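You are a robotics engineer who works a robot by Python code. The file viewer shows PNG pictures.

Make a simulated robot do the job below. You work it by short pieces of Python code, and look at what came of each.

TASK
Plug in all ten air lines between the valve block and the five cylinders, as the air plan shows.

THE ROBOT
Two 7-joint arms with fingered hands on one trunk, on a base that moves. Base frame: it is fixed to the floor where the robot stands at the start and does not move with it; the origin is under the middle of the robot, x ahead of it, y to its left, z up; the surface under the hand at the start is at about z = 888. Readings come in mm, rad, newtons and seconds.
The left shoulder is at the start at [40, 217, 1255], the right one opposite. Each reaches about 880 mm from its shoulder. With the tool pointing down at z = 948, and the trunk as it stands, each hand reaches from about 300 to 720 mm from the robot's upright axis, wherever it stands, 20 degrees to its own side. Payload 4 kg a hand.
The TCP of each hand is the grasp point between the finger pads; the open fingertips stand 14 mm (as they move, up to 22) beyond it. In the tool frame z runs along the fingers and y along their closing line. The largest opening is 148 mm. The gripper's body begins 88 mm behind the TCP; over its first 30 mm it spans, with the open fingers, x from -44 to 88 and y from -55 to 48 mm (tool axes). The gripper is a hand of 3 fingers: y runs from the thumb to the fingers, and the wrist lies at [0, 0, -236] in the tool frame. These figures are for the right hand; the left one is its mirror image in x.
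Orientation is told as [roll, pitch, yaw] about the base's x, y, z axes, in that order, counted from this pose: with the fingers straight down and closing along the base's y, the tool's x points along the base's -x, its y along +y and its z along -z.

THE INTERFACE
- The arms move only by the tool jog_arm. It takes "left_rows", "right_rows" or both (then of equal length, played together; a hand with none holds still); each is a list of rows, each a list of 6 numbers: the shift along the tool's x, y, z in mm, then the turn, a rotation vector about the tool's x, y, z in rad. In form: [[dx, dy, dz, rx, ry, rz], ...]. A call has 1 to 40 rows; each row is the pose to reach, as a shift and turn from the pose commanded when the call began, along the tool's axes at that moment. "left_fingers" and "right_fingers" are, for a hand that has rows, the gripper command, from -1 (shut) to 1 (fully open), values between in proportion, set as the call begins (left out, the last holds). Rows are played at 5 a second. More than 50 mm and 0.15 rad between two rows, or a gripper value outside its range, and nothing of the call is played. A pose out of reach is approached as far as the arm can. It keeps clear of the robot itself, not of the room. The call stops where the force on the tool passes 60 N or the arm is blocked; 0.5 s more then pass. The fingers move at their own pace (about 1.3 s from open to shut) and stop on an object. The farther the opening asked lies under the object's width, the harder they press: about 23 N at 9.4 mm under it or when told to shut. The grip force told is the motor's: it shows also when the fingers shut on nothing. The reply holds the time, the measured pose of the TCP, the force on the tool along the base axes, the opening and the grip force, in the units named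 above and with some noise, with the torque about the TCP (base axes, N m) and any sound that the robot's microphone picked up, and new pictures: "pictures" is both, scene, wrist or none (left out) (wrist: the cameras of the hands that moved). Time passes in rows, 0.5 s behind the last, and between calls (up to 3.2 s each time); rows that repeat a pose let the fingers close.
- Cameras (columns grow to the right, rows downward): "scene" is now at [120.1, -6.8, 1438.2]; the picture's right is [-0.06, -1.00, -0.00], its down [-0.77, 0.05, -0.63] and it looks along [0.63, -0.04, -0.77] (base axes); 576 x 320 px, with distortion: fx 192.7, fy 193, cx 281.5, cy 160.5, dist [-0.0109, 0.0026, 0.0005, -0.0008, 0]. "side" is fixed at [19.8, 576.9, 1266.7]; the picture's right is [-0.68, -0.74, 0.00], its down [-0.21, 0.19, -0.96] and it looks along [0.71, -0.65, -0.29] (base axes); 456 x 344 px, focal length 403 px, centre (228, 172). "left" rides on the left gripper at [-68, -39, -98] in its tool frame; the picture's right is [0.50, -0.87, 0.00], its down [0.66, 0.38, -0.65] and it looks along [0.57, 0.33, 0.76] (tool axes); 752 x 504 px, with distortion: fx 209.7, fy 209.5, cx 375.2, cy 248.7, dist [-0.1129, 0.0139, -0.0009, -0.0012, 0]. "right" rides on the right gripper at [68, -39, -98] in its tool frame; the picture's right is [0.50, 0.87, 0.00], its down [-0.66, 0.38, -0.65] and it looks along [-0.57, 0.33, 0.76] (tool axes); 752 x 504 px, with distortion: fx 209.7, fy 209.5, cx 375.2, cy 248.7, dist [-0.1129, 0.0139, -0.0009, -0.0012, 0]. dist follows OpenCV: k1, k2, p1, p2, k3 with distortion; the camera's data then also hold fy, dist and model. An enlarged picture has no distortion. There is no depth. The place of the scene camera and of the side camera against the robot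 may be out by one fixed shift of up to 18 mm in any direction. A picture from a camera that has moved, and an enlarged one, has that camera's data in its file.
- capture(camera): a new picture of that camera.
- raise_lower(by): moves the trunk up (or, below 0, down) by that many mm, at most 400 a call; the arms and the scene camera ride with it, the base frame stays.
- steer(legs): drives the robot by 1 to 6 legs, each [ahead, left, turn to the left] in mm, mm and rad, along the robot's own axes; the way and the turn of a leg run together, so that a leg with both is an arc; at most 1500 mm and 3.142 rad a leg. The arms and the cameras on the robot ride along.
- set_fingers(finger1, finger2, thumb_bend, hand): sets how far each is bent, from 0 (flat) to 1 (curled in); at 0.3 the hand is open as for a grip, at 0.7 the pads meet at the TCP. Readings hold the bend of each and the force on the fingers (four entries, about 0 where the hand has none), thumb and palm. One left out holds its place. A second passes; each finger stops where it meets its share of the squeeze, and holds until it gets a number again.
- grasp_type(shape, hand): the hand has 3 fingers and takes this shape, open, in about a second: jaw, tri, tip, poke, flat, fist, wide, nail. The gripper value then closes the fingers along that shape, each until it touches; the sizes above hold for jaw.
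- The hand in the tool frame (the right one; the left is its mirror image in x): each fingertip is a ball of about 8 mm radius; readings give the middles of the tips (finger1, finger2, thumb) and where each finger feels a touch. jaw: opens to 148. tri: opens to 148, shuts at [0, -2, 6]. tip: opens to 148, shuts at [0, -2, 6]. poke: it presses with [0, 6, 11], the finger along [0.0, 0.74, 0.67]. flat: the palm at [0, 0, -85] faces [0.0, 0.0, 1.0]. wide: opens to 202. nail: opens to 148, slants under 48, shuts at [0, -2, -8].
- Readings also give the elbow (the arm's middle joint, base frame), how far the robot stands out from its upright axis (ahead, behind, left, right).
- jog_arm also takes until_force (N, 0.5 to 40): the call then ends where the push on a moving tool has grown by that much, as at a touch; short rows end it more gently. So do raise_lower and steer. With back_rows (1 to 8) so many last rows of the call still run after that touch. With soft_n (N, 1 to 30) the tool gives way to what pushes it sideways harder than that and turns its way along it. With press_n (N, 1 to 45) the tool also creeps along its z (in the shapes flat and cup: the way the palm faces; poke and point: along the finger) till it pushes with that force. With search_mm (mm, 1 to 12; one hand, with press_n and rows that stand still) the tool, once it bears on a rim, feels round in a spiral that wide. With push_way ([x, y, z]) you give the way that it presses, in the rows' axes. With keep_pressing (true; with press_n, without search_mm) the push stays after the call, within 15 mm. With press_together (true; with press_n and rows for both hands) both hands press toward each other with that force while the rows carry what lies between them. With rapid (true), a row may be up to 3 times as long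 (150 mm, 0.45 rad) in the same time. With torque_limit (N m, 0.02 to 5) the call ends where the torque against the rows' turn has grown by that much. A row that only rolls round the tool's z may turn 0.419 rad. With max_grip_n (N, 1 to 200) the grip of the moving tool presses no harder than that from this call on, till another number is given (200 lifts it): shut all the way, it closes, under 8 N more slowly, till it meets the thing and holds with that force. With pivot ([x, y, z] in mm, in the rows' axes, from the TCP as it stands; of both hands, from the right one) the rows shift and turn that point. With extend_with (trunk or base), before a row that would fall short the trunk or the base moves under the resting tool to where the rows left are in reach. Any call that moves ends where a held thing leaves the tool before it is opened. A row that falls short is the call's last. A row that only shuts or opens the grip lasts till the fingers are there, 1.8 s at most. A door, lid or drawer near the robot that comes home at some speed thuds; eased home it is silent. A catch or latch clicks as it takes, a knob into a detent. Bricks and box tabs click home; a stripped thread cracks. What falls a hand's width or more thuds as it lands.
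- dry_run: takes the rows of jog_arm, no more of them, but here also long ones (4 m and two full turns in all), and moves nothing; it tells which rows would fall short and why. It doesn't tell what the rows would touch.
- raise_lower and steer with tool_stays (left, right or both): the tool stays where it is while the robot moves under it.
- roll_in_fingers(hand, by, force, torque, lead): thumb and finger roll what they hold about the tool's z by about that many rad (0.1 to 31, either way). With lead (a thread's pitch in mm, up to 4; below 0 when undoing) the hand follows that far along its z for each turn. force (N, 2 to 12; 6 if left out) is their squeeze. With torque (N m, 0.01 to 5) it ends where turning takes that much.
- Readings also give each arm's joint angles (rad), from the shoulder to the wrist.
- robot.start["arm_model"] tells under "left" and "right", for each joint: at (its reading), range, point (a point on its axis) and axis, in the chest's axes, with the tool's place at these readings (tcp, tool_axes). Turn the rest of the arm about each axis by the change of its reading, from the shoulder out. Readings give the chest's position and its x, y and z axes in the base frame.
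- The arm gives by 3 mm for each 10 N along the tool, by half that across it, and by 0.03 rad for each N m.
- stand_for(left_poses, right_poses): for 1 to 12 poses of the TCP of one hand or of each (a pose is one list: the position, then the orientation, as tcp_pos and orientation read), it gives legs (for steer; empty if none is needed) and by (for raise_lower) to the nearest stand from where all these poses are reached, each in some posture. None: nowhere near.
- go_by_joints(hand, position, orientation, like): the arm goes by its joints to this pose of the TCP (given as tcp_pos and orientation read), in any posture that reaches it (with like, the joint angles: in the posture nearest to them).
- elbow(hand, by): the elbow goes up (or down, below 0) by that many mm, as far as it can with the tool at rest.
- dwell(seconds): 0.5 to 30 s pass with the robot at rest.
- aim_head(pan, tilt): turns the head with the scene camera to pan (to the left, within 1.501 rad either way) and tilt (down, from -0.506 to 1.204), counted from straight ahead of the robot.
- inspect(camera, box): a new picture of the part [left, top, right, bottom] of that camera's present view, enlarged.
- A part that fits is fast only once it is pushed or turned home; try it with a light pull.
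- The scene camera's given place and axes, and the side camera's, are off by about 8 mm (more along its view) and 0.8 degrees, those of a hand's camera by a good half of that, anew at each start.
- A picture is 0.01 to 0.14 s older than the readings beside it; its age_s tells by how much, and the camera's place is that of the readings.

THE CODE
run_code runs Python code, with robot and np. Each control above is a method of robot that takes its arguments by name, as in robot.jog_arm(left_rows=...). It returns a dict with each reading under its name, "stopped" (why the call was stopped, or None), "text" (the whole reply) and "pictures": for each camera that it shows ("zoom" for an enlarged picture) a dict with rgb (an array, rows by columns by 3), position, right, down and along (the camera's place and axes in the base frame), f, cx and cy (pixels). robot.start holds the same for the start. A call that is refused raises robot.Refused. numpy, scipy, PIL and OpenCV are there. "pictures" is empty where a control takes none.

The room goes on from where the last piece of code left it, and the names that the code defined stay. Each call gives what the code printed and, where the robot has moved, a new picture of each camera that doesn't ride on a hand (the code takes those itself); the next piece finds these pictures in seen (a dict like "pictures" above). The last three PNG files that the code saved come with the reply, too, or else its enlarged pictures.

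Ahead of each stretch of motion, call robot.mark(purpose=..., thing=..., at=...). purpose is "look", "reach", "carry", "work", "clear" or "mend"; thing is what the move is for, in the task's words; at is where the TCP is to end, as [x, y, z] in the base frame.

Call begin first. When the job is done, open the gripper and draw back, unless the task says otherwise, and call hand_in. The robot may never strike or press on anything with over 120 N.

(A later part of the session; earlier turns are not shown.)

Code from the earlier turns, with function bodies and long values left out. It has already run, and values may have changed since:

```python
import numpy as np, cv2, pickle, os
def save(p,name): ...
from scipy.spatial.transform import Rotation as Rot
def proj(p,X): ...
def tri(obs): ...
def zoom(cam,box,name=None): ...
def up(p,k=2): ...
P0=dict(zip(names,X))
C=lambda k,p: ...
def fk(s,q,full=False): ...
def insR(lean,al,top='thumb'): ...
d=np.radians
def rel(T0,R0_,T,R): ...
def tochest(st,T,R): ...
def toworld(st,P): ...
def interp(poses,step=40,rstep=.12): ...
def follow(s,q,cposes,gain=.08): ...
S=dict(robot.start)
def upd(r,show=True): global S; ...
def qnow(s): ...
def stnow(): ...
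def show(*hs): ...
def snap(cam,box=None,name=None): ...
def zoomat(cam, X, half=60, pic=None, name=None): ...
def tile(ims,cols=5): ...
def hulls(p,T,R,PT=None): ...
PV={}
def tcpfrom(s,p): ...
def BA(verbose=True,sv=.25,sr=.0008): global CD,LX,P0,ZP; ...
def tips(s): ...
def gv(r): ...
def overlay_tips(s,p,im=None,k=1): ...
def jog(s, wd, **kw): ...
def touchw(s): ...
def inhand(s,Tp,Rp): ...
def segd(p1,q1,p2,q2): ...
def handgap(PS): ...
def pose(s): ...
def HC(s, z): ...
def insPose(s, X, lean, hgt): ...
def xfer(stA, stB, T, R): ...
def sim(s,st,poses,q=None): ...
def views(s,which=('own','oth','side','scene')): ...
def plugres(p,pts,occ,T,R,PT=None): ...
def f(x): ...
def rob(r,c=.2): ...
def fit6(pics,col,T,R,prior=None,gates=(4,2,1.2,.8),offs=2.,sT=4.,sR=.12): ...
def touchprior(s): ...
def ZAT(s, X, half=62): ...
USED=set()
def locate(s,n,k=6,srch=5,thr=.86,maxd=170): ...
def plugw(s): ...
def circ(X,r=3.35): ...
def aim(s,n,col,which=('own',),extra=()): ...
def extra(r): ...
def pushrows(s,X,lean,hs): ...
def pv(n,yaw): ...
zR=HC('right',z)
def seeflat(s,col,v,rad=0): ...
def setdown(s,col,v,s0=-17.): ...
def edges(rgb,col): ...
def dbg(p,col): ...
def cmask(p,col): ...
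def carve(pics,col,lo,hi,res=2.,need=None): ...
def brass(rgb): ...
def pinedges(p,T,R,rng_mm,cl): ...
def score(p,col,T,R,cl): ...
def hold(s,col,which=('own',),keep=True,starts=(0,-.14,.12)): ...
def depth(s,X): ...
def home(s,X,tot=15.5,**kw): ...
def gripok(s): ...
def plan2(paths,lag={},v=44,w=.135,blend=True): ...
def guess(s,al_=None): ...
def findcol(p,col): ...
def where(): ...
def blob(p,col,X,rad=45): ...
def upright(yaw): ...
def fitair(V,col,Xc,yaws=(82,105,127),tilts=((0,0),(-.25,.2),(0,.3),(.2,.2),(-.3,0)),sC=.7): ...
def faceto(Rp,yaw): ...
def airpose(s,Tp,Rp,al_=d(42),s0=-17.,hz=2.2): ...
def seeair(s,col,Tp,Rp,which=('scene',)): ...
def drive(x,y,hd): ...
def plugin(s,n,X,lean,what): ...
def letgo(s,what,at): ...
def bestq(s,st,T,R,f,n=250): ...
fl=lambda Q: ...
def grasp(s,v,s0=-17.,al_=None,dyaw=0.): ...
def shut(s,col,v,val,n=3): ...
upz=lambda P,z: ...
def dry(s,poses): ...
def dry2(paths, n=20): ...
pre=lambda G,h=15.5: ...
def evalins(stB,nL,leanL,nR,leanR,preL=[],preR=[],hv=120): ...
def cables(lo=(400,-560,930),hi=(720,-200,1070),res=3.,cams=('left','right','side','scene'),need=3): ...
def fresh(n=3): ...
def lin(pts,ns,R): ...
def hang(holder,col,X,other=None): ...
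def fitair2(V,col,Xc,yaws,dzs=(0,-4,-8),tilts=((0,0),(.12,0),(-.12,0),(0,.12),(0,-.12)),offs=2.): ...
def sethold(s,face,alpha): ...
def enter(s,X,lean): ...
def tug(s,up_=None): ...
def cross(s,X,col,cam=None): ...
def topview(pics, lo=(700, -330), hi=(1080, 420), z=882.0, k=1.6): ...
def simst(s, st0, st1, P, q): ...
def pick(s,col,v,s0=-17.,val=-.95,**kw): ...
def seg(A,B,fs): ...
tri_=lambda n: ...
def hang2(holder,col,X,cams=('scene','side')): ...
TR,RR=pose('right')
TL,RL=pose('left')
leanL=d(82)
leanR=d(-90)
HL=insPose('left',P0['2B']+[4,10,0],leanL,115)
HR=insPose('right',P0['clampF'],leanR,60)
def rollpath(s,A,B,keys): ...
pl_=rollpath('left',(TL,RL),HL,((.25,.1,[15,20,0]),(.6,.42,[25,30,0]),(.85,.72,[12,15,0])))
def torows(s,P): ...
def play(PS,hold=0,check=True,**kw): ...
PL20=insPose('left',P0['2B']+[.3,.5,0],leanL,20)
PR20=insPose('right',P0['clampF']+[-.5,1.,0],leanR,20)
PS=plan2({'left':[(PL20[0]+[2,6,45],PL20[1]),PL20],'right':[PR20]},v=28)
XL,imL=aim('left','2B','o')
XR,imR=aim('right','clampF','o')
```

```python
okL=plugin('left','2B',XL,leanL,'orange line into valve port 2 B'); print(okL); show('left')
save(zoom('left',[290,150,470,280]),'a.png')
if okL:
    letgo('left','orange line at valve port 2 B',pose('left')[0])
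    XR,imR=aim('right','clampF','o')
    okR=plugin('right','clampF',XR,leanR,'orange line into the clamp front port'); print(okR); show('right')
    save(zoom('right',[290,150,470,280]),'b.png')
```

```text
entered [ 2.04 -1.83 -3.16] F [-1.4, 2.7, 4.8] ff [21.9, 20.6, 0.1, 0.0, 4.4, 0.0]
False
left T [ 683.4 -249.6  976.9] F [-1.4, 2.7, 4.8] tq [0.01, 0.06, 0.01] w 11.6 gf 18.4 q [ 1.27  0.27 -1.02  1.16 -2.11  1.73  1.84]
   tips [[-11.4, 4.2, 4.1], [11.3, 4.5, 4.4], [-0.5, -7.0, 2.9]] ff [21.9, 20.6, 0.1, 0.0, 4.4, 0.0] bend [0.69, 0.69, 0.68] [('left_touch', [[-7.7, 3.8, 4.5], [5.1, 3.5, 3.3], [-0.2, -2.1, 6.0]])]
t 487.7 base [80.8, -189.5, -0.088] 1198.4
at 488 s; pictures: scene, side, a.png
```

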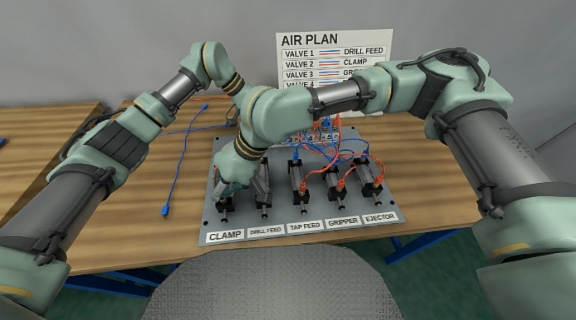

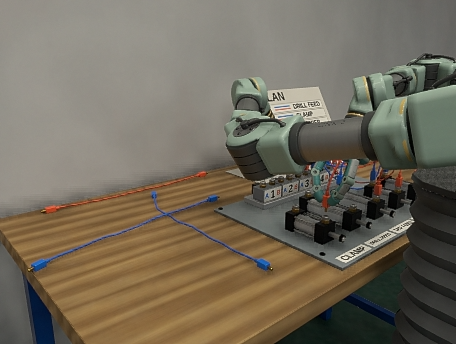

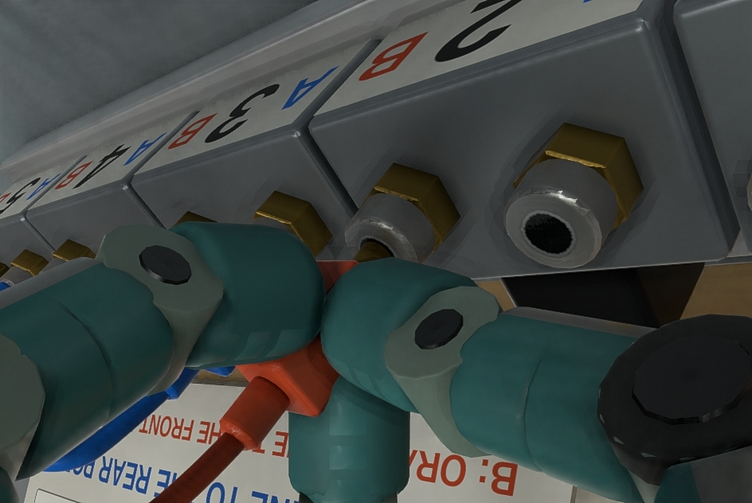

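```python
def closeup(s,X):
    p=ZAT(s,X,30); Tp,Rp=plugw(s); c0=proj(p,X)[0]; im2=p['rgb'].copy()
    for H in hulls(p,Tp,Rp)[2:]: cv2.polylines(im2,[np.round(H*16).astype(np.int32)],True,(255,255,255),1,cv2.LINE_AA,4)
    cv2.polylines(im2,[np.round(proj(p,circ(X))*16).astype(np.int32)],True,(0,255,0),1,cv2.LINE_AA,4)
    for dv,cc in (([2,0,0],(255,0,0)),([0,2,0],(0,255,255)),([0,0,-2],(255,255,0))): cv2.line(im2,tuple(np.round(c0).astype(int)),tuple(np.round(proj(p,X+dv)[0]).astype(int)),cc,2)
    return im2
save(closeup('left',XL),'a.png')
```

```text
at 491 s; pictures: a.png
```

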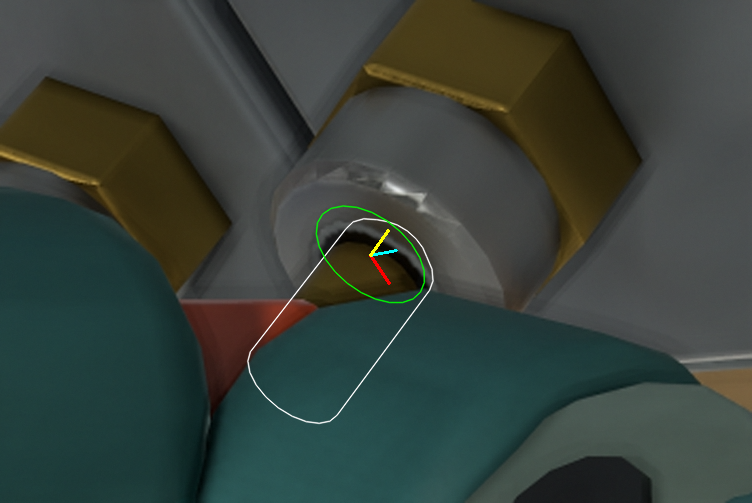

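```python
def home(s,X,tot=15.5,lat=(0,0),**kw):
    r=jog(s,[[lat[0],lat[1],-z_] for z_ in list(np.arange(3,tot,3))+[tot]*2],until_force=22,**kw); print('home',depth(s,X),'F',S[s+'_ft_force'],'ff',S[s+'_finger forces'])
    return 'snap' in str(r.get('heard',''))
robot.mark(purpose='work',thing='orange line into valve port 2 B',at=[float(x) for x in insPose('left',XL,leanL,0)[0]])
okL=home('left',XL,tot=15.5,lat=(-.5,1.)); print(okL)
if okL: USED.add('2B'); tug('left')
show('left'); save(zoom('left',[290,150,470,280]),'a.png')
if okL and S['left_ft_force'][2]<-2.5:
    letgo('left','orange line at valve port 2 B',pose('left')[0])
    XR,imR=aim('right','clampF','o')
    okR=plugin('right','clampF',XR,leanR,'orange line into the clamp front port'); print(okR); show('right')
    save(zoom('right',[290,150,470,280]),'b.png')
```

```text
heard snap
home [  0.49   0.7  -12.05] F [-1.1, 2.9, 15.4] ff [26.1, 24.8, 0.0, 0.0, 4.1, 0.0]
True
pull [-2.6, 2.9, -2.6] None
left T [ 681.7 -247.2  969.1] F [-2.6, 2.9, -2.6] tq [0.05, -0.01, -0.01] w 12.1 gf 20.8 q [ 1.26  0.27 -1.03  1.15 -2.1   1.73  1.84]
   tips [[-11.8, 3.9, 4.1], [11.2, 3.8, 3.9], [-0.3, -7.2, 2.9]] ff [23.2, 21.3, 0.0, 0.0, 3.9, 0.0] bend [0.69, 0.69, 0.68] [('left_touch', [[-7.6, 4.0, 4.7], [6.2, 4.0, 3.2], [-0.6, -2.3, 5.8]])]
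t 494.2 base [80.8, -189.5, -0.088] 1198.5
open [0.1, 0.0, 0.0, 0.0, 1.1, 0.1] [0.7, 1.5, 0.3]
right scores [17.0, 16.8, 17.2] rms 0.14 alpha 30.4 face [ 0.86 -2.93 20.88] change [-0.06  0.46  0.28] 1.3 deg touches [[-17.9, -6.7, 1.0], [-17.3, 7.5, 0.8], [-12.6, 0.7, 6.9]]
port clampF seen ['clampF', 'drillF', 'drillR'] offset [-0.77  1.7  -0.75] res 0.3
tip - port [0.33 1.55 9.21] tilt 1.7
entered [ 0.7   0.57 -2.75] F [-1.3, -0.7, 4.0] ff [21.3, 20.1, 0.0, 0.0, 3.2, 0.0]
heard snap
home [  0.58  -0.5  -12.29] F [-2.2, -2.6, 16.0] ff [26.5, 25.1, 0.1, 0.0, 4.7, 0.0]
pull [0.4, 0.2, -9.1] None
True
right T [ 459.9 -106.4  961.6] F [0.4, 0.2, -9.1] tq [-0.05, 0.01, 0.04] w 12.2 gf 21.9 q [ 1.59  0.26 -1.7   2.04  1.75 -1.08  0.42]
   tips [[11.6, 5.5, 3.1], [-10.3, 4.1, 4.5], [-0.2, -8.8, 3.1]] ff [22.2, 22.7, 0.0, 0.0, 3.1, 0.1] bend [0.68, 0.69, 0.68] [('right_touch', [[7.2, 5.3, 4.2], [-5.7, 3.7, 3.5], [-0.6, -2.4, 6.2]])]
t 500.0 base [80.9, -189.5, -0.088] 1199.2
at 500 s; pictures: scene, side, a.png, b.png
```

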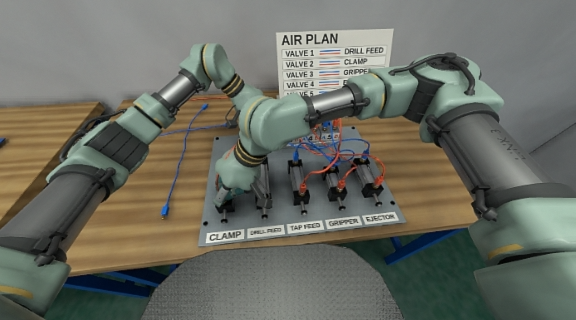

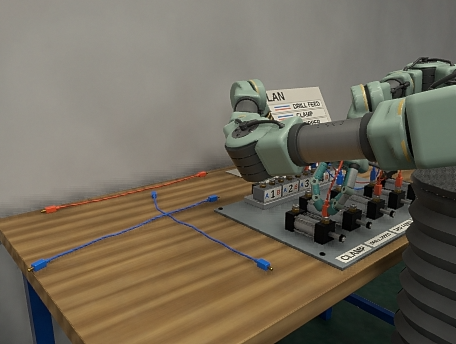

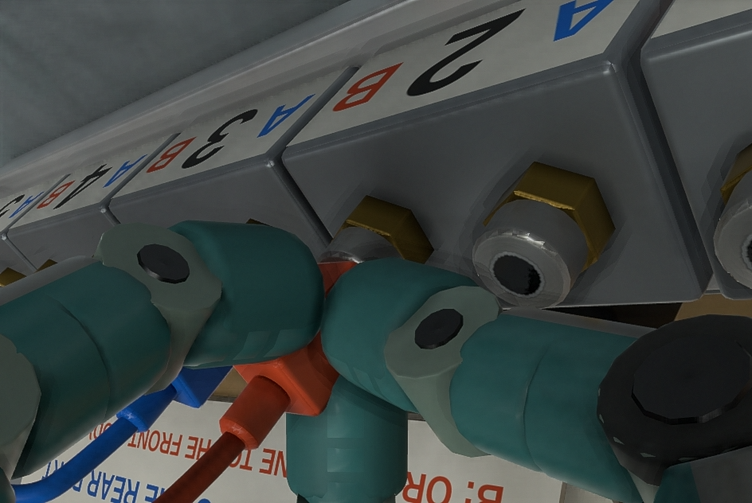

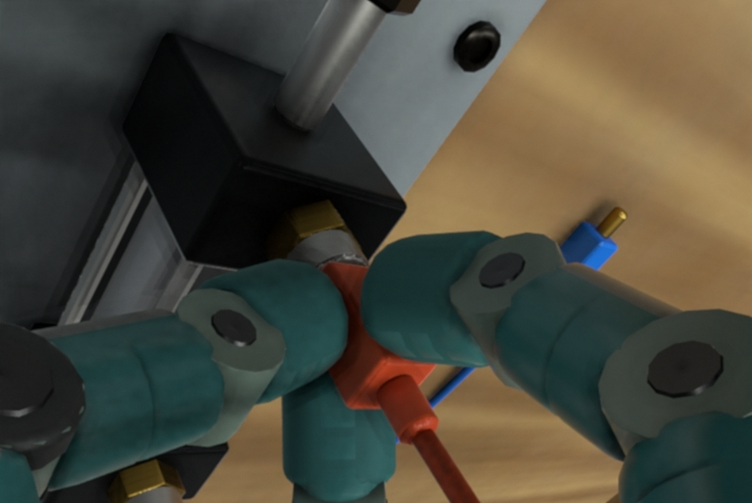

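```python
stA=stnow(); TR,RR=pose('right'); TL,RL=pose('left')
v7=PV['L7r'].copy(); G7=grasp('left',v7)
l1=(TL-RL[:,2]*45,RL); l2=(TL-RL[:,2]*100+[0,0,15],RL); r1=(TR-RR[:,2]*45,RR); r2=(TR-RR[:,2]*100+[-10,0,40],RR)
parkR=(np.array([470,-300,1170.]),RR)
qR,mR,wR=sim('right',stA,[(TR,RR),r1,r2,parkR]); print(qR.round(1),mR)
def elb(s,st,q): return toworld(st,fk(s,q,True)[2])[3].round()
for stB in [(92,-170,d(-27),1205),(95,-150,d(-25),1205),(95,-130,d(-25),1205),(100,-130,d(-20),1205),(100,-100,d(-22),1205)]:
    PLx=xfer(stA,stB,np.array([740,-60,1120.]),G7[1]); mid=(l2[0]*.5+PLx[0]*.5+[0,0,10],RL@Rot.from_rotvec([0,0,1.5]).as_matrix())
    q1,m1,w1=sim('left',stA,[(TL,RL),l1,l2,mid,PLx]); q2,m2,w2=sim('left',stB,[(np.array([740,-60,1120.]),G7[1]),pre(G7,80),G7],q1)
    print(stB[:2],round(np.degrees(stB[2])),PLx[0].round(),m1,w1,'pick',m2,w2,q2.round(1))
    for hx,hy in ((520,60),(500,90),(560,40)):
        o=[]
        for le in (-125,-110,-95):
            q,m,w=sim('right',stB,[xfer(stB,stA,*parkR),(np.array([hx+70*np.cos(d(le)),hy+70*np.sin(d(le)),1100.]),insR(d(le),d(44))),(np.array([hx,hy,1030.]),insR(d(le),d(44)))],qR); o.append((float(m),float(w),elb('right',stB,q).tolist()))
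        print('    catch',hx,hy,o)
save(np.zeros((8,8,3),np.uint8),'a.png')
```

```text
[ 1.9  0.8 -1.5  2.   2.6 -1.5  0. ] 0.26
(92, -170) -27 [ 641.  155. 1114.] 0.69 0.0 pick 0.8 0.0 [ 1.   0.9 -1.   0.8 -1.5  1.5 -1.9]
    catch 520 60 [(0.0, 71.2, [390.0, -375.0, 1250.0]), (0.0, 34.8, [393.0, -377.0, 1223.0]), (0.0, 46.0, [393.0, -377.0, 1195.0])]
    catch 500 90 [(0.0, 136.3, [390.0, -375.0, 1253.0]), (0.0, 97.4, [392.0, -376.0, 1229.0]), (0.0, 99.3, [393.0, -377.0, 1201.0])]
    catch 560 40 [(0.0, 40.0, [392.0, -376.0, 1239.0]), (0.0, 17.7, [393.0, -377.0, 1211.0]), (0.0, 52.4, [393.0, -376.0, 1186.0])]
(95, -150) -25 [ 656.  115. 1114.] 0.69 0.0 pick 0.79 0.0 [ 1.1  0.8 -1.   0.8 -1.5  1.5 -1.8]
    catch 520 60 [(0.01, 0.0, [400.0, -347.0, 1252.0]), (0.05, 0.0, [403.0, -365.0, 1225.0]), (0.05, 0.0, [403.0, -363.0, 1195.0])]
    catch 500 90 [(0.0, 66.2, [399.0, -344.0, 1259.0]), (0.0, 19.1, [402.0, -346.0, 1231.0]), (0.0, 15.8, [403.0, -346.0, 1202.0])]
    catch 560 40 [(0.05, 0.0, [402.0, -363.0, 1241.0]), (0.08, 0.0, [403.0, -374.0, 1212.0]), (0.05, 0.0, [403.0, -363.0, 1186.0])]
(95, -130) -25 [ 663.   96. 1114.] 0.69 0.0 pick 0.81 0.0 [ 1.1  0.8 -1.   0.8 -1.5  1.4 -1.8]
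    catch 520 60 [(0.06, 0.0, [401.0, -347.0, 1251.0]), (0.11, 0.0, [403.0, -365.0, 1223.0]), (0.1, 0.0, [403.0, -363.0, 1194.0])]
    catch 500 90 [(0.0, 18.1, [399.0, -324.0, 1259.0]), (0.03, 0.0, [403.0, -338.0, 1230.0]), (0.04, 0.0, [404.0, -340.0, 1200.0])]
    catch 560 40 [(0.1, 0.0, [402.0, -363.0, 1239.0]), (0.13, 0.0, [402.0, -374.0, 1211.0]), (0.1, 0.0, [402.0, -362.0, 1184.0])]
(100, -130) -20 [ 681.   43. 1114.] 0.69 0.0 pick 0.7 0.0 [ 1.1  0.7 -1.   0.7 -1.6  1.5 -1.8]
    catch 520 60 [(0.14, 0.0, [424.0, -348.0, 1255.0]), (0.19, 0.0, [426.0, -369.0, 1227.0]), (0.2, 0.0, [427.0, -371.0, 1198.0])]
    catch 500 90 [(0.05, 0.0, [422.0, -316.0, 1263.0]), (0.12, 0.0, [426.0, -341.0, 1234.0]), (0.13, 0.0, [427.0, -346.0, 1204.0])]
    catch 560 40 [(0.19, 0.0, [425.0, -367.0, 1243.0]), (0.23, 0.0, [426.0, -382.0, 1216.0]), (0.21, 0.0, [426.0, -375.0, 1187.0])]
(100, -100) -22 [ 681.   35. 1114.] 0.69 0.0 pick 0.78 0.0 [ 1.1  0.7 -1.   0.8 -1.6  1.4 -1.7]
    catch 520 60 [(0.19, 0.0, [416.0, -349.0, 1251.0]), (0.24, 0.0, [416.0, -368.0, 1223.0]), (0.24, 0.0, [416.0, -368.0, 1193.0])]
    catch 500 90 [(0.11, 0.0, [416.0, -317.0, 1259.0]), (0.17, 0.0, [418.0, -340.0, 1231.0]), (0.18, 0.0, [419.0, -344.0, 1201.0])]
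    catch 560 40 [(0.24, 0.0, [415.0, -366.0, 1239.0]), (0.27, 0.0, [414.0, -378.0, 1212.0]), (0.25, 0.0, [415.0, -369.0, 1183.0])]
at 500 s; pictures: a.png
```

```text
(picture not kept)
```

```python
stB=(98,-105,d(-21),1205)
letgo('right','orange line at the clamp front port',[470,-300,1170])
stA=stnow(); TR,RR=pose('right'); TL,RL=pose('left')
l1=(TL-RL[:,2]*45,RL); l2=(TL-RL[:,2]*100+[0,0,15],RL); r1=(TR-RR[:,2]*45,RR); r2=(TR-RR[:,2]*100+[-10,0,40],RR)
PLx=xfer(stA,stB,np.array([760,-75,1060.]),G7[1]); parkR=(np.array([470,-270,1160.]),RR)
pl_=[l1,l2]+rollpath('left',l2,PLx,((.35,.3,[0,0,15]),(.7,.65,[0,0,15])))
PS=plan2({'left':pl_,'right':[r1,r2,parkR]},v=42,w=.14); print(PLx[0],handgap(PS))
robot.mark(purpose='clear',thing='orange line at valve port 2 B and the clamp front port',at=[float(x) for x in PLx[0]])
r=play(PS); show(); print(S['left_elbow'],S['right_elbow']); save(up(snap('scene')),'a.png'); save(zoomat('side',[560,-230,1020],85),'b.png')
```

```text
open [0.0, 0.1, 0.0, 0.0, 0.4, 0.1] [-0.5, 0.6, -0.6]
roll 2.91 0.79 0.0 [ 1.3  0.9 -1.   1.3 -1.6  1.5 -1.3]
roll 3.38 0.0 588.6 [ 0.8  0.3  0.5  1.7 -2.9  2.9  3. ]
[ 709.04   21.35 1053.5 ] [232. 233. 238. 241. 241. 249. 264. 277. 283. 289. 296. 303. 310. 317. 324. 331. 339. 346. 353. 360. 368. 375. 383. 389. 392.]
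heard pop, pop
left T [ 708.7   22.2 1052.3] F [0.2, 0.1, 0.1] tq [0.01, 0.01, 0.04] w 8.5 gf 0.0 q [ 1.27  0.93 -1.01  1.37 -1.63  1.5  -1.3 ]
   tips [[-17.3, 9.1, 6.4], [17.1, 10.3, 5.4], [-0.1, -7.8, 3.2]] ff [0.0, 0.0, 0.0, 0.0, 0.0, 0.0] bend [0.64, 0.64, 0.68] []
right T [ 470.9 -268.  1160.7] F [0.1, -0.2, 0.0] tq [0.01, 0.01, 0.01] w 9.0 gf 1.8 q [ 1.95  0.7  -1.5   2.03  2.52 -1.42  0.08]
   tips [[16.6, 9.0, 6.1], [-16.3, 8.8, 7.1], [-0.3, -7.9, 3.8]] ff [1.8, 0.0, 0.0, 0.0, 1.0, 0.0] bend [0.64, 0.64, 0.67] [('right_touch', [[13.7, 3.9, 8.2], None, [6.3, -5.2, 4.7]])]
t 506.6 base [80.8, -189.5, -0.088] 1200.8
[396.4, 278.6, 1148.3] [358.7, -641.8, 1312.1]
at 507 s; pictures: scene, side, a.png, b.png
```

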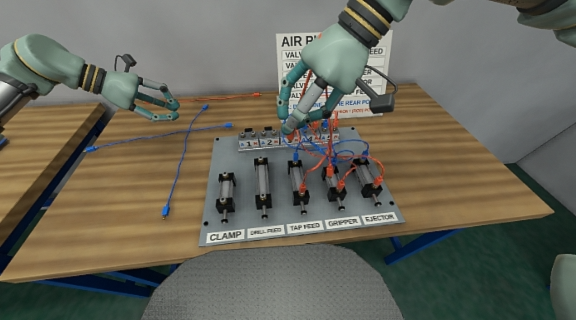

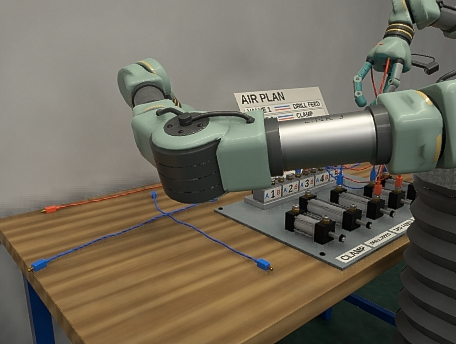

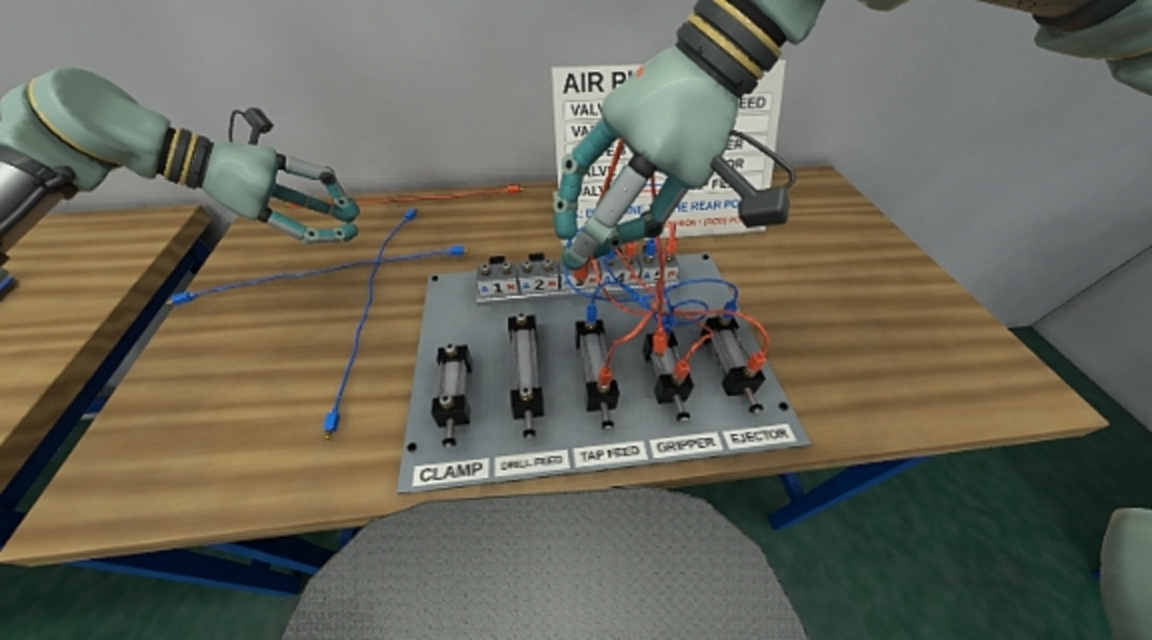

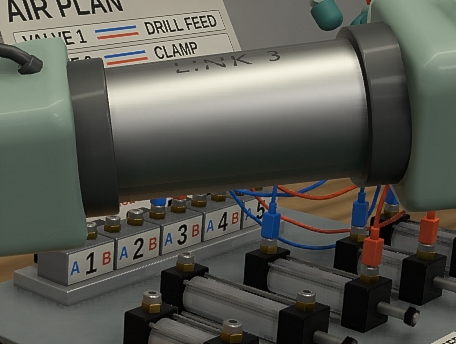

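```python
USED.discard('2B'); USED.discard('clampF')
save(snap('right'),'a.png'); save(zoom('scene',[255,20,415,200]),'b.png'); save(zoom('side',[330,20,456,200]),'c.png')
```

```text
at 507 s; pictures: a.png, b.png, c.png
```

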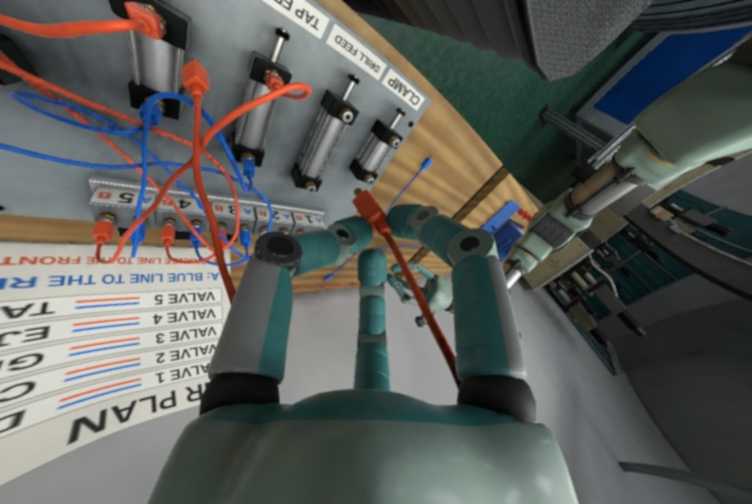

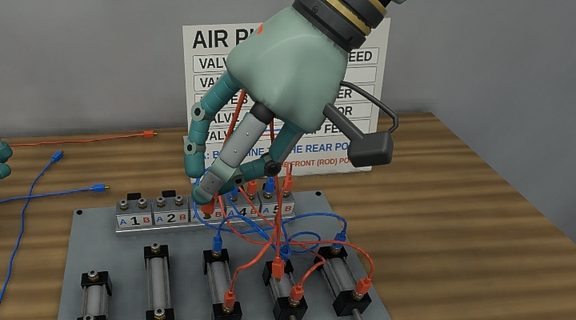

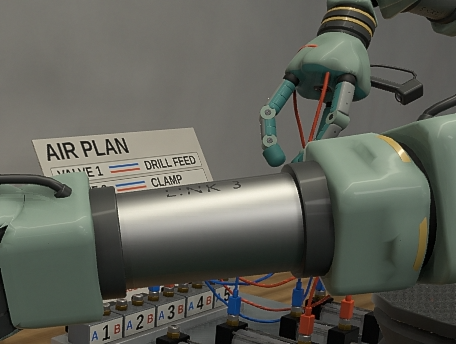

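```python
save(zoom('side',[392,35,456,85]),'a.png'); save(zoom('scene',[275,20,371,74]),'b.png')
T,R=pose('right'); print(T,R.round(2)); z=ZAT('left',T-R[:,2]*80,80); print(z is None)
if z is not None: save(z,'c.png')
```

```text
[ 470.62 -268.4  1160.53] [[-1.   -0.02  0.  ]
 [-0.01  0.86  0.51]
 [-0.01  0.51 -0.86]]
False
at 507 s; pictures: a.png, b.png, c.png
```

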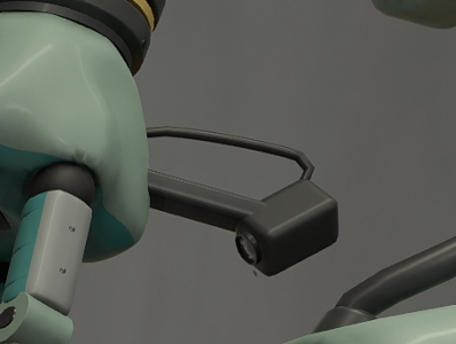

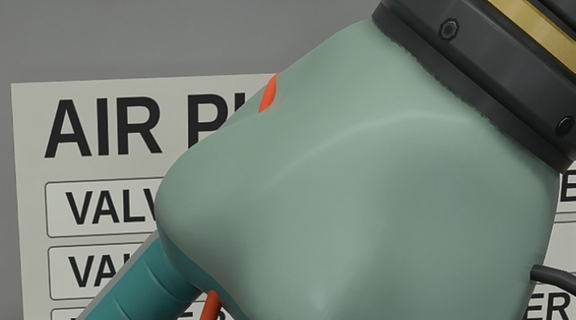

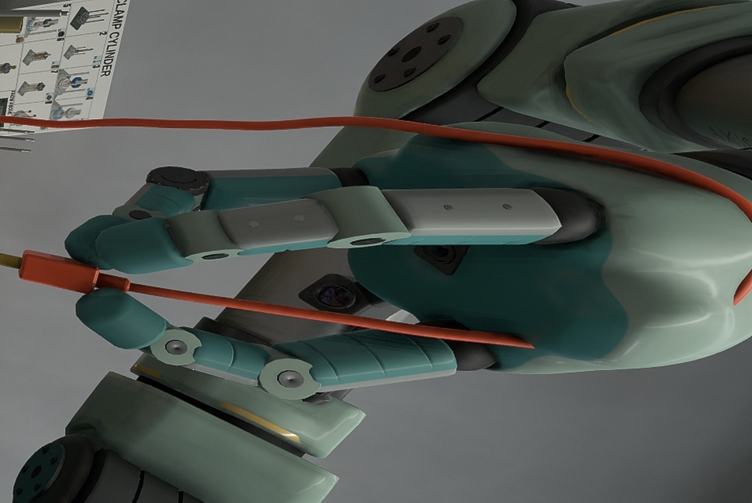

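```python
pr=HC('right',snap('right')); ps=C('scene',snap('scene'))
XB,res=tri([(pr,196,78),(ps,330,171.5)]); print(XB,res)
save(zoom('right',[70,0,340,270]),'a.png'); save(zoomat('scene',[520,-370,1010],60),'b.png'); save(zoom('right',[315,165,435,265]),'c.png')
```

```text
[ 458.7  -364.55 1006.21] [1.0454241610125576, 1.0454241610124437]
at 507 s; pictures: a.png, b.png, c.png
```

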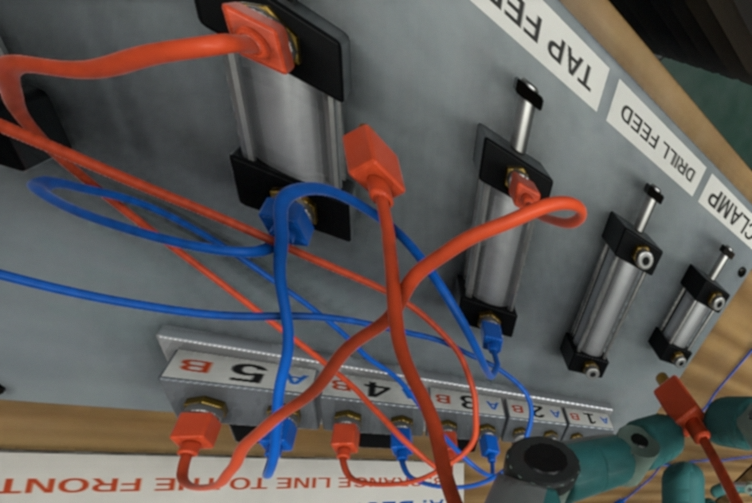

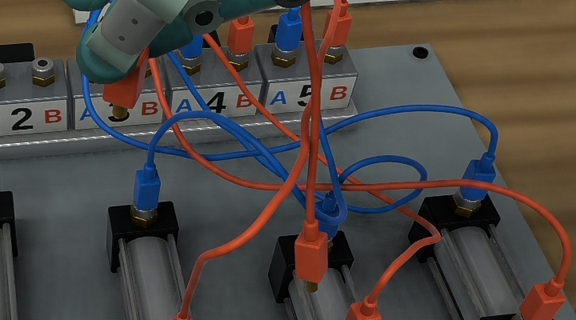

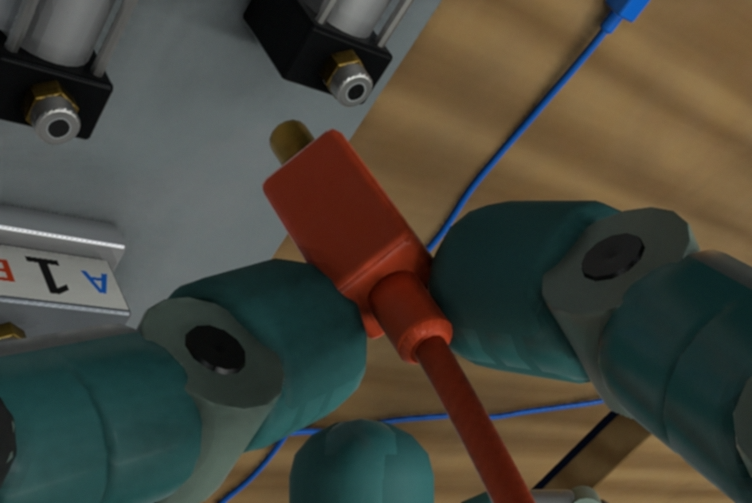

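```python
T,R=pose('right'); Xc=T-R[:,2]*95
Vs=[C('side',zoomat('side',Xc,42)),C('scene',zoomat('scene',Xc,70)),ZAT('left',Xc,110)]
g=carve(Vs[0:1]+Vs[2:3],'o',T+[-60,-140,-10],T+[90,40,190],res=2,need=2); L_=(g-T)@R
for z0 in range(10,-180,-10):
    k=L_[abs(L_[:,2]-z0)<5]
    if len(k):
        from scipy.cluster.hierarchy import fclusterdata
        lab=fclusterdata(k,6,'distance') if len(k)>1 else [1]
        print(z0,[ (k[np.array(lab)==l].mean(0)[:2].round().tolist(),int((np.array(lab)==l).sum())) for l in set(lab)])
save(Vs[0],'a.png'); save(Vs[1],'b.png'); save(Vs[2],'c.png')
```

```text
-10 [([7.0, 16.0], 19)]
-20 [([8.0, 16.0], 124)]
-30 [([13.0, 14.0], 67), ([1.0, 28.0], 69)]
-40 [([-31.0, -54.0], 17), ([-3.0, 37.0], 72), ([13.0, 17.0], 61)]
-50 [([-30.0, -54.0], 123), ([14.0, 21.0], 70), ([-5.0, 44.0], 56)]
-60 [([-25.0, -58.0], 68), ([-36.0, -41.0], 79), ([-7.0, 46.0], 20), ([15.0, 24.0], 73)]
-70 [([16.0, 28.0], 84), ([-40.0, -34.0], 75), ([-25.0, -55.0], 69)]
-80 [([15.0, 30.0], 83), ([-43.0, -26.0], 76), ([-25.0, -53.0], 65)]
-90 [([15.0, 32.0], 28), ([-25.0, -52.0], 68), ([-44.0, -18.0], 60)]
-100 [([-25.0, -49.0], 85)]
-110 [([-20.0, 46.0], 10), ([-23.0, -44.0], 114)]
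-120 [([-22.0, -37.0], 96), ([-18.0, 40.0], 48), ([-34.0, 25.0], 8)]
-130 [([-21.0, -34.0], 29), ([-32.0, 20.0], 71)]
-140 [([-28.0, 8.0], 36)]
at 507 s; pictures: a.png, b.png, c.png
```

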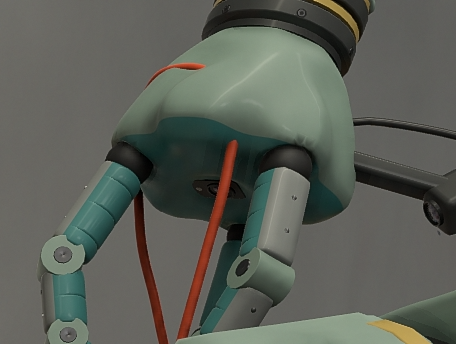

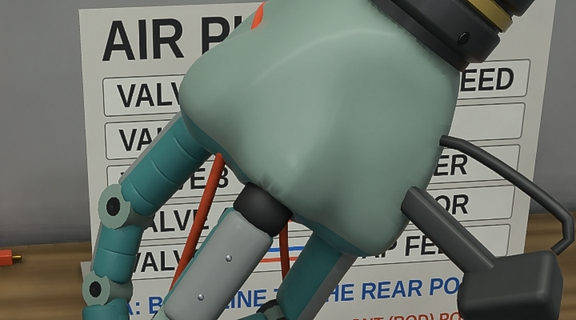

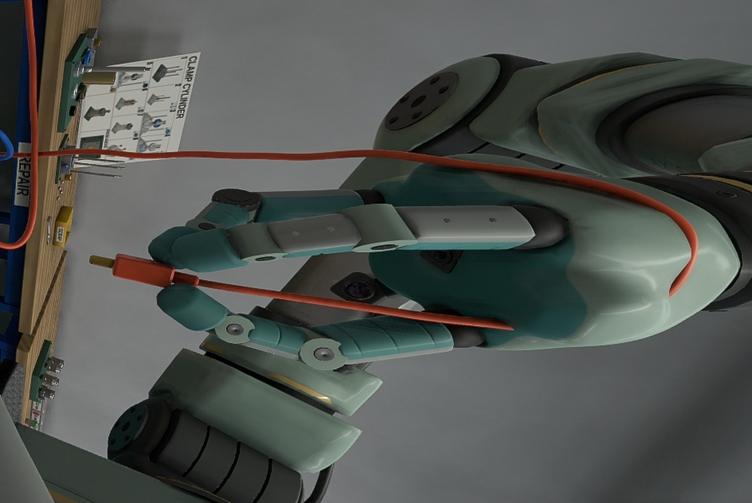

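```python
robot.mark(purpose='mend',thing='orange air line caught on the right hand',at=[float(x) for x in pose('right')[0]])
r=jog('right',[[0,0,0]]*4,right_fingers=-.95,max_grip_n=9); show('right')
save(zoom('right',[315,165,435,265]),'a.png'); z=ZAT('left',pose('right')[0],45); save(z,'b.png')
```

```text
right T [ 470.8 -268.  1160.7] F [0.0, -0.6, -0.2] tq [0.01, 0.0, 0.01] w 8.9 gf 9.0 q [ 1.95  0.7  -1.5   2.03  2.52 -1.42  0.08]
   tips [[12.8, 9.0, 4.6], [-5.7, 2.7, 3.4], [0.8, -9.3, 4.9]] ff [6.1, 0.0, 0.1, 0.0, 6.0, 0.1] bend [0.66, 0.71, 0.69] [('right_touch', [[12.0, 5.1, 7.0], None, [3.3, -5.2, 6.9]])]
t 507.9 base [80.8, -189.5, -0.088] 1200.8
at 508 s; pictures: scene, side, a.png, b.png
```

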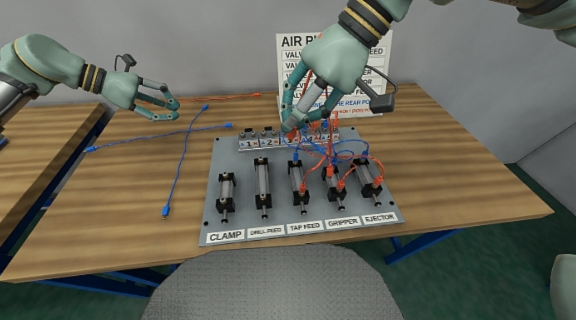

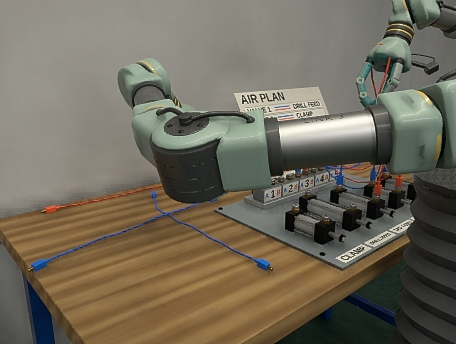

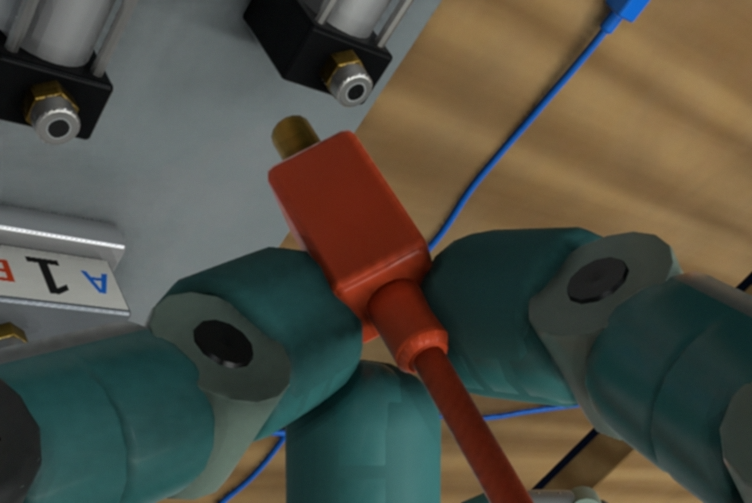

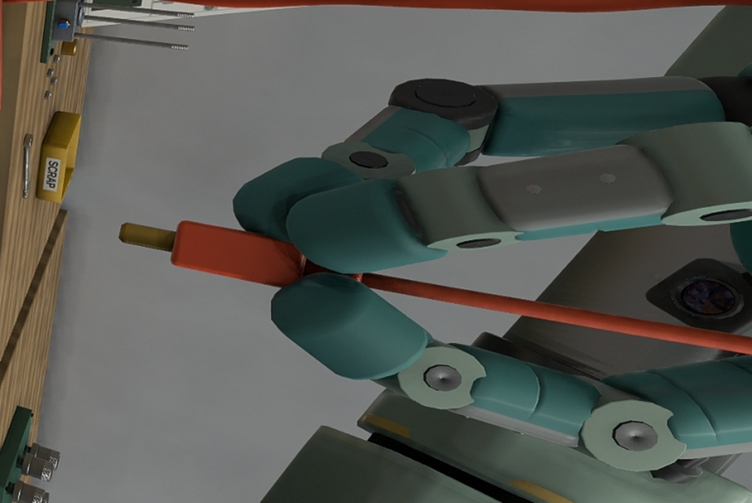

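```python
robot.mark(purpose='mend',thing='orange air line caught on the right hand',at=[451,-288,1160])
r=drive(*stB[:3]); show(); print(S['left_elbow'],S['right_elbow'])
st=stnow(); TR,RR=pose('right'); TL,RL=pose('left')
def gR(g,az):
    # tool orientation with gravity along g in the tool frame and the thumb side (-y) facing azimuth az
    g=np.array(g,float); g/=np.linalg.norm(g); zt=np.array([0,0,1.]); ax=np.cross(g,zt); an=np.arccos(g@zt)
    Rv=insR(az,0.); return Rv@Rot.from_rotvec(ax/max(np.linalg.norm(ax),1e-9)*an).as_matrix()
print('now g',RR.T@[0,0,-1.], np.degrees(Rot.from_matrix(gR(RR.T@[0,0,-1.],d(-106)).T@RR).magnitude()))
for azs,end in (((-100,-70,-35,-5,10),[600,110,1460]),((-95,-60,-20,10,25),[600,110,1460]),((-100,-70,-35,-10,-10),[610,60,1460])):
    gs=[(-.1,-.5,.86),(-.35,-.25,.9),(-.45,.15,.88),(-.4,.6,.7),(-.2,.82,.5)]
    Ts=[[450,-270,1300],[500,-130,1350],[550,0,1400],[585,75,1440],end]
    wp=[(np.array(t,float),gR(g,d(a))) for t,g,a in zip(Ts,gs,azs)]
    qs,mm,w=follow('right',qnow('right'),interp([tochest(st,*p) for p in [(TR,RR)]+wp])); print(azs,round(mm,2),round(w,1),qs[::6].round(1),qs[-1].round(1))
save(up(snap('scene')),'a.png')
```

```text
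left T [ 757.6  -73.2 1051.9] F [0.8, 0.5, 0.6] tq [-0.02, -0.02, 0.0] w 8.5 gf 0.2 q [ 1.27  0.93 -1.01  1.37 -1.64  1.5  -1.29]
   tips [[-17.3, 9.1, 6.4], [17.1, 10.3, 5.4], [-0.1, -7.8, 3.2]] ff [0.0, 0.0, 0.1, 0.1, 0.0, 0.0] bend [0.64, 0.64, 0.68] []
right T [ 450.4 -287.8 1160.9] F [-0.6, 0.4, -1.1] tq [-0.01, 0.02, -0.01] w 9.4 gf 9.4 q [ 1.95  0.7  -1.5   2.03  2.52 -1.42  0.08]
   tips [[11.1, 9.5, 4.5], [-3.9, 4.2, 1.8], [0.2, -7.8, 4.8]] ff [8.9, 0.0, 0.1, 0.0, 8.8, 0.1] bend [0.67, 0.72, 0.69] [('right_touch', [[10.7, 4.8, 10.5], None, [1.9, -3.8, 6.1]])]
t 509.7 base [98.3, -104.4, -0.365] 1201.1
[527.5, 256.3, 1145.8] [237.5, -614.9, 1312.4]
now g [ 0.01 -0.51  0.86] 1.0671399440222449
(-100, -70, -35, -5, 10) 0.0 1405.8 [[ 2.   0.6 -1.5  1.9  2.7 -1.5  0.1]
 [ 2.3  0.1 -1.5  1.   2.9 -2.5  0.2]
 [ 2.1 -0.4 -0.1  0.3  2.9 -2.9  2. ]
 [ 2.  -0.4  1.9  0.3  2.9 -2.9  3. ]
 [ 1.9 -0.4  2.6  0.2  2.9 -2.9  3. ]] [ 2.  -0.4  2.6  0.2  2.9 -2.9  3. ]
(-95, -60, -20, 10, 25) 0.0 1409.1 [[ 2.   0.6 -1.5  1.9  2.7 -1.5  0. ]
 [ 2.3  0.1 -1.6  1.   2.9 -2.5  0.1]
 [ 2.3 -0.4 -0.4  0.   2.9 -2.9  1.4]
 [ 1.9 -0.3  1.7  0.   2.9 -2.9  2.9]
 [ 1.9 -0.4  2.5  0.   2.9 -2.9  3. ]
 [ 2.  -0.4  2.6  0.   2.9 -2.9  3. ]] [ 2.  -0.4  2.6  0.   2.9 -2.9  3. ]
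(-100, -70, -35, -10, -10) 0.0 1340.4 [[ 2.   0.6 -1.5  1.9  2.7 -1.5  0.1]
 [ 2.3  0.1 -1.5  1.   2.9 -2.5  0.2]
 [ 2.1 -0.4 -0.1  0.3  2.9 -2.9  2. ]
 [ 2.  -0.4  1.9  0.3  2.9 -2.9  3. ]
 [ 1.9 -0.4  2.6  0.2  2.9 -2.9  3. ]] [ 1.9 -0.4  2.6  0.2  2.9 -2.9  3. ]
at 510 s; pictures: scene, side, a.png
```

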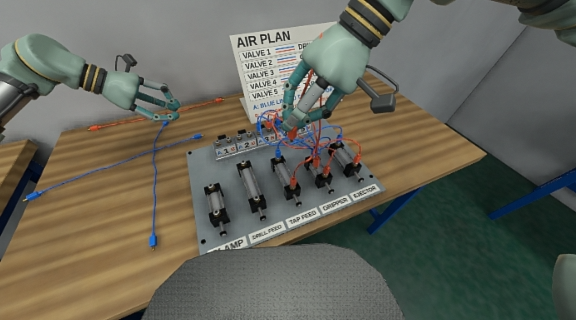

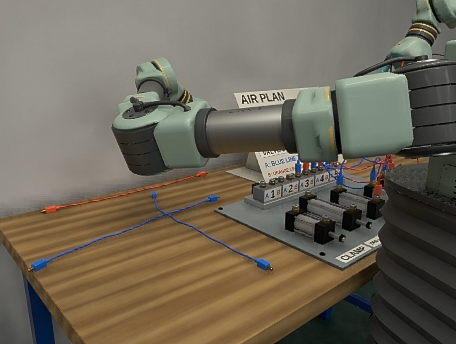

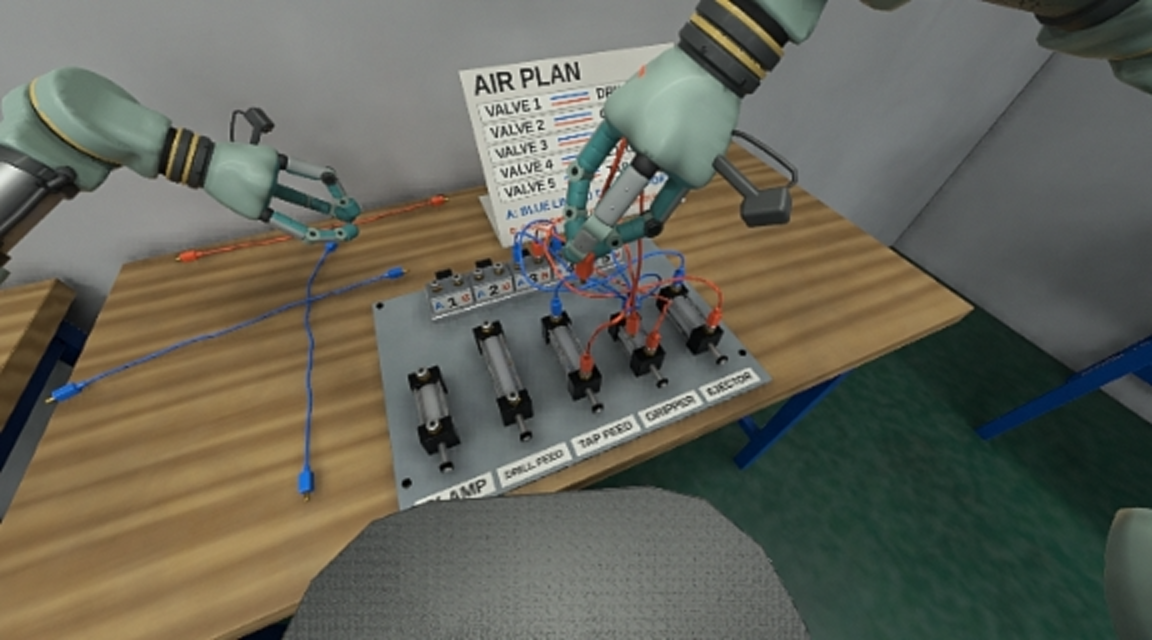

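```python
print(S["right joints allow a turn about the tool's z of"])
def zR(az,pitch,rho):
    # fingers towards azimuth az, pitch below level; rho=0: thumb underneath, rho=pi: thumb on top
    return insR(az+np.pi,np.pi/2-pitch)@Rot.from_rotvec([0,0,rho]).as_matrix()
print(np.degrees(Rot.from_matrix(zR(d(74),d(59),0).T@RR).magnitude()), zR(d(60),d(30),d(90)).T@[0,0,-1.])
for az,pit,end in ((60,30,[580,110,1460]),(45,25,[600,100,1460]),(30,25,[610,80,1460]),(70,35,[560,100,1460])):
    keys=[([450,-270,1280],74,52,5),([490,-130,1340],(74+az)/2,42,30),([550,20,1390],az,pit+5,75),([end[0]-8,end[1]-15,1435],az,pit,125),(end,az,pit,165)]
    wp=[(np.array(t,float),zR(d(a),d(p_),d(r_))) for t,a,p_,r_ in keys]
    qs,mm,w=follow('right',qnow('right'),interp([tochest(st,*p) for p in [(TR,RR)]+wp])); print(az,pit,round(mm,2),round(w,1),qs[::8].round(1),qs[-1].round(1))
save(zoom('right',[315,165,435,265]),'a.png'); z=ZAT('left',pose('right')[0],45); save(z if z is not None else np.zeros((8,8,3),np.uint8),'b.png')
```

```text
Traceback (most recent call last):
  File "code220", line 1, in <module>
    print(S["right joints allow a turn about the tool's z of"])
          ~^^^^^^^^^^^^^^^^^^^^^^^^^^^^^^^^^^^^^^^^^^^^^^^^^^^
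KeyError: "right joints allow a turn about the tool's z of"
at 510 s; pictures: none, as the robot has not moved
```

```python
def zR(az,pitch,rho):
    # fingers towards azimuth az, pitch below level; rho=0: thumb underneath, rho=pi: thumb on top
    return insR(az+np.pi,np.pi/2-pitch)@Rot.from_rotvec([0,0,rho]).as_matrix()
print(np.degrees(Rot.from_matrix(zR(d(74),d(59),0).T@RR).magnitude()), zR(d(60),d(30),d(90)).T@[0,0,-1.])
for az,pit,end in ((60,30,[580,110,1460]),(45,25,[600,100,1460]),(30,25,[610,80,1460]),(70,35,[560,100,1460])):
    keys=[([450,-270,1280],74,52,5),([490,-130,1340],(74+az)/2,42,30),([550,20,1390],az,pit+5,75),([end[0]-8,end[1]-15,1435],az,pit,125),(end,az,pit,165)]
    wp=[(np.array(t,float),zR(d(a),d(p_),d(r_))) for t,a,p_,r_ in keys]
    qs,mm,w=follow('right',qnow('right'),interp([tochest(st,*p) for p in [(TR,RR)]+wp])); print(az,pit,round(mm,2),round(w,1),qs[::8].round(1),qs[-1].round(1))
save(zoom('right',[315,165,435,265]),'a.png'); z=ZAT('left',pose('right')[0],45); save(z if z is not None else np.zeros((8,8,3),np.uint8),'b.png')
```

```text
1.3050003669151637 [-0.87 -0.    0.5 ]
60 30 0.0 17.2 [[ 2.   0.7 -1.5  2.   2.6 -1.5  0.1]
 [ 2.2  0.4 -1.4  1.7  2.6 -1.2  0.8]
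 [ 2.3 -0.  -1.4  1.4  2.4 -1.   1.7]
 [ 2.3 -0.3 -1.4  1.   2.4 -1.   2.5]] [ 2.4 -0.3 -1.5  0.8  2.7 -1.1  3. ]
45 25 0.0 56.7 [[ 2.   0.7 -1.5  2.   2.6 -1.5  0.1]
 [ 2.2  0.4 -1.4  1.8  2.5 -1.2  0.8]
 [ 2.4  0.1 -1.6  1.6  2.2 -0.7  1.9]
 [ 2.5 -0.2 -1.7  1.3  2.3 -0.6  2.6]
 [ 2.7 -0.3 -1.9  1.   2.9 -0.6  3. ]] [ 2.7 -0.3 -1.9  1.   2.9 -0.6  3. ]
30 25 0.0 190.3 [[ 2.   0.7 -1.5  2.   2.6 -1.5  0.1]
 [ 2.2  0.5 -1.4  1.9  2.5 -1.2  0.9]
 [ 2.5  0.1 -1.7  1.7  2.  -0.8  2.1]
 [ 2.7 -0.2 -1.8  1.4  2.1 -0.7  3. ]
 [ 2.9 -0.4 -2.2  1.   2.9 -0.6  3. ]] [ 2.9 -0.4 -2.2  1.   2.9 -0.7  3. ]
70 35 0.0 25.7 [[ 2.   0.7 -1.5  2.   2.6 -1.5  0.1]
 [ 2.1  0.3 -1.3  1.7  2.6 -1.3  0.7]
 [ 2.2 -0.1 -1.3  1.1  2.6 -1.3  1.6]
 [ 2.3 -0.3 -1.2  0.8  2.5 -1.4  2.5]] [ 2.3 -0.4 -1.1  0.6  2.6 -1.5  3. ]
at 510 s; pictures: a.png, b.png
```

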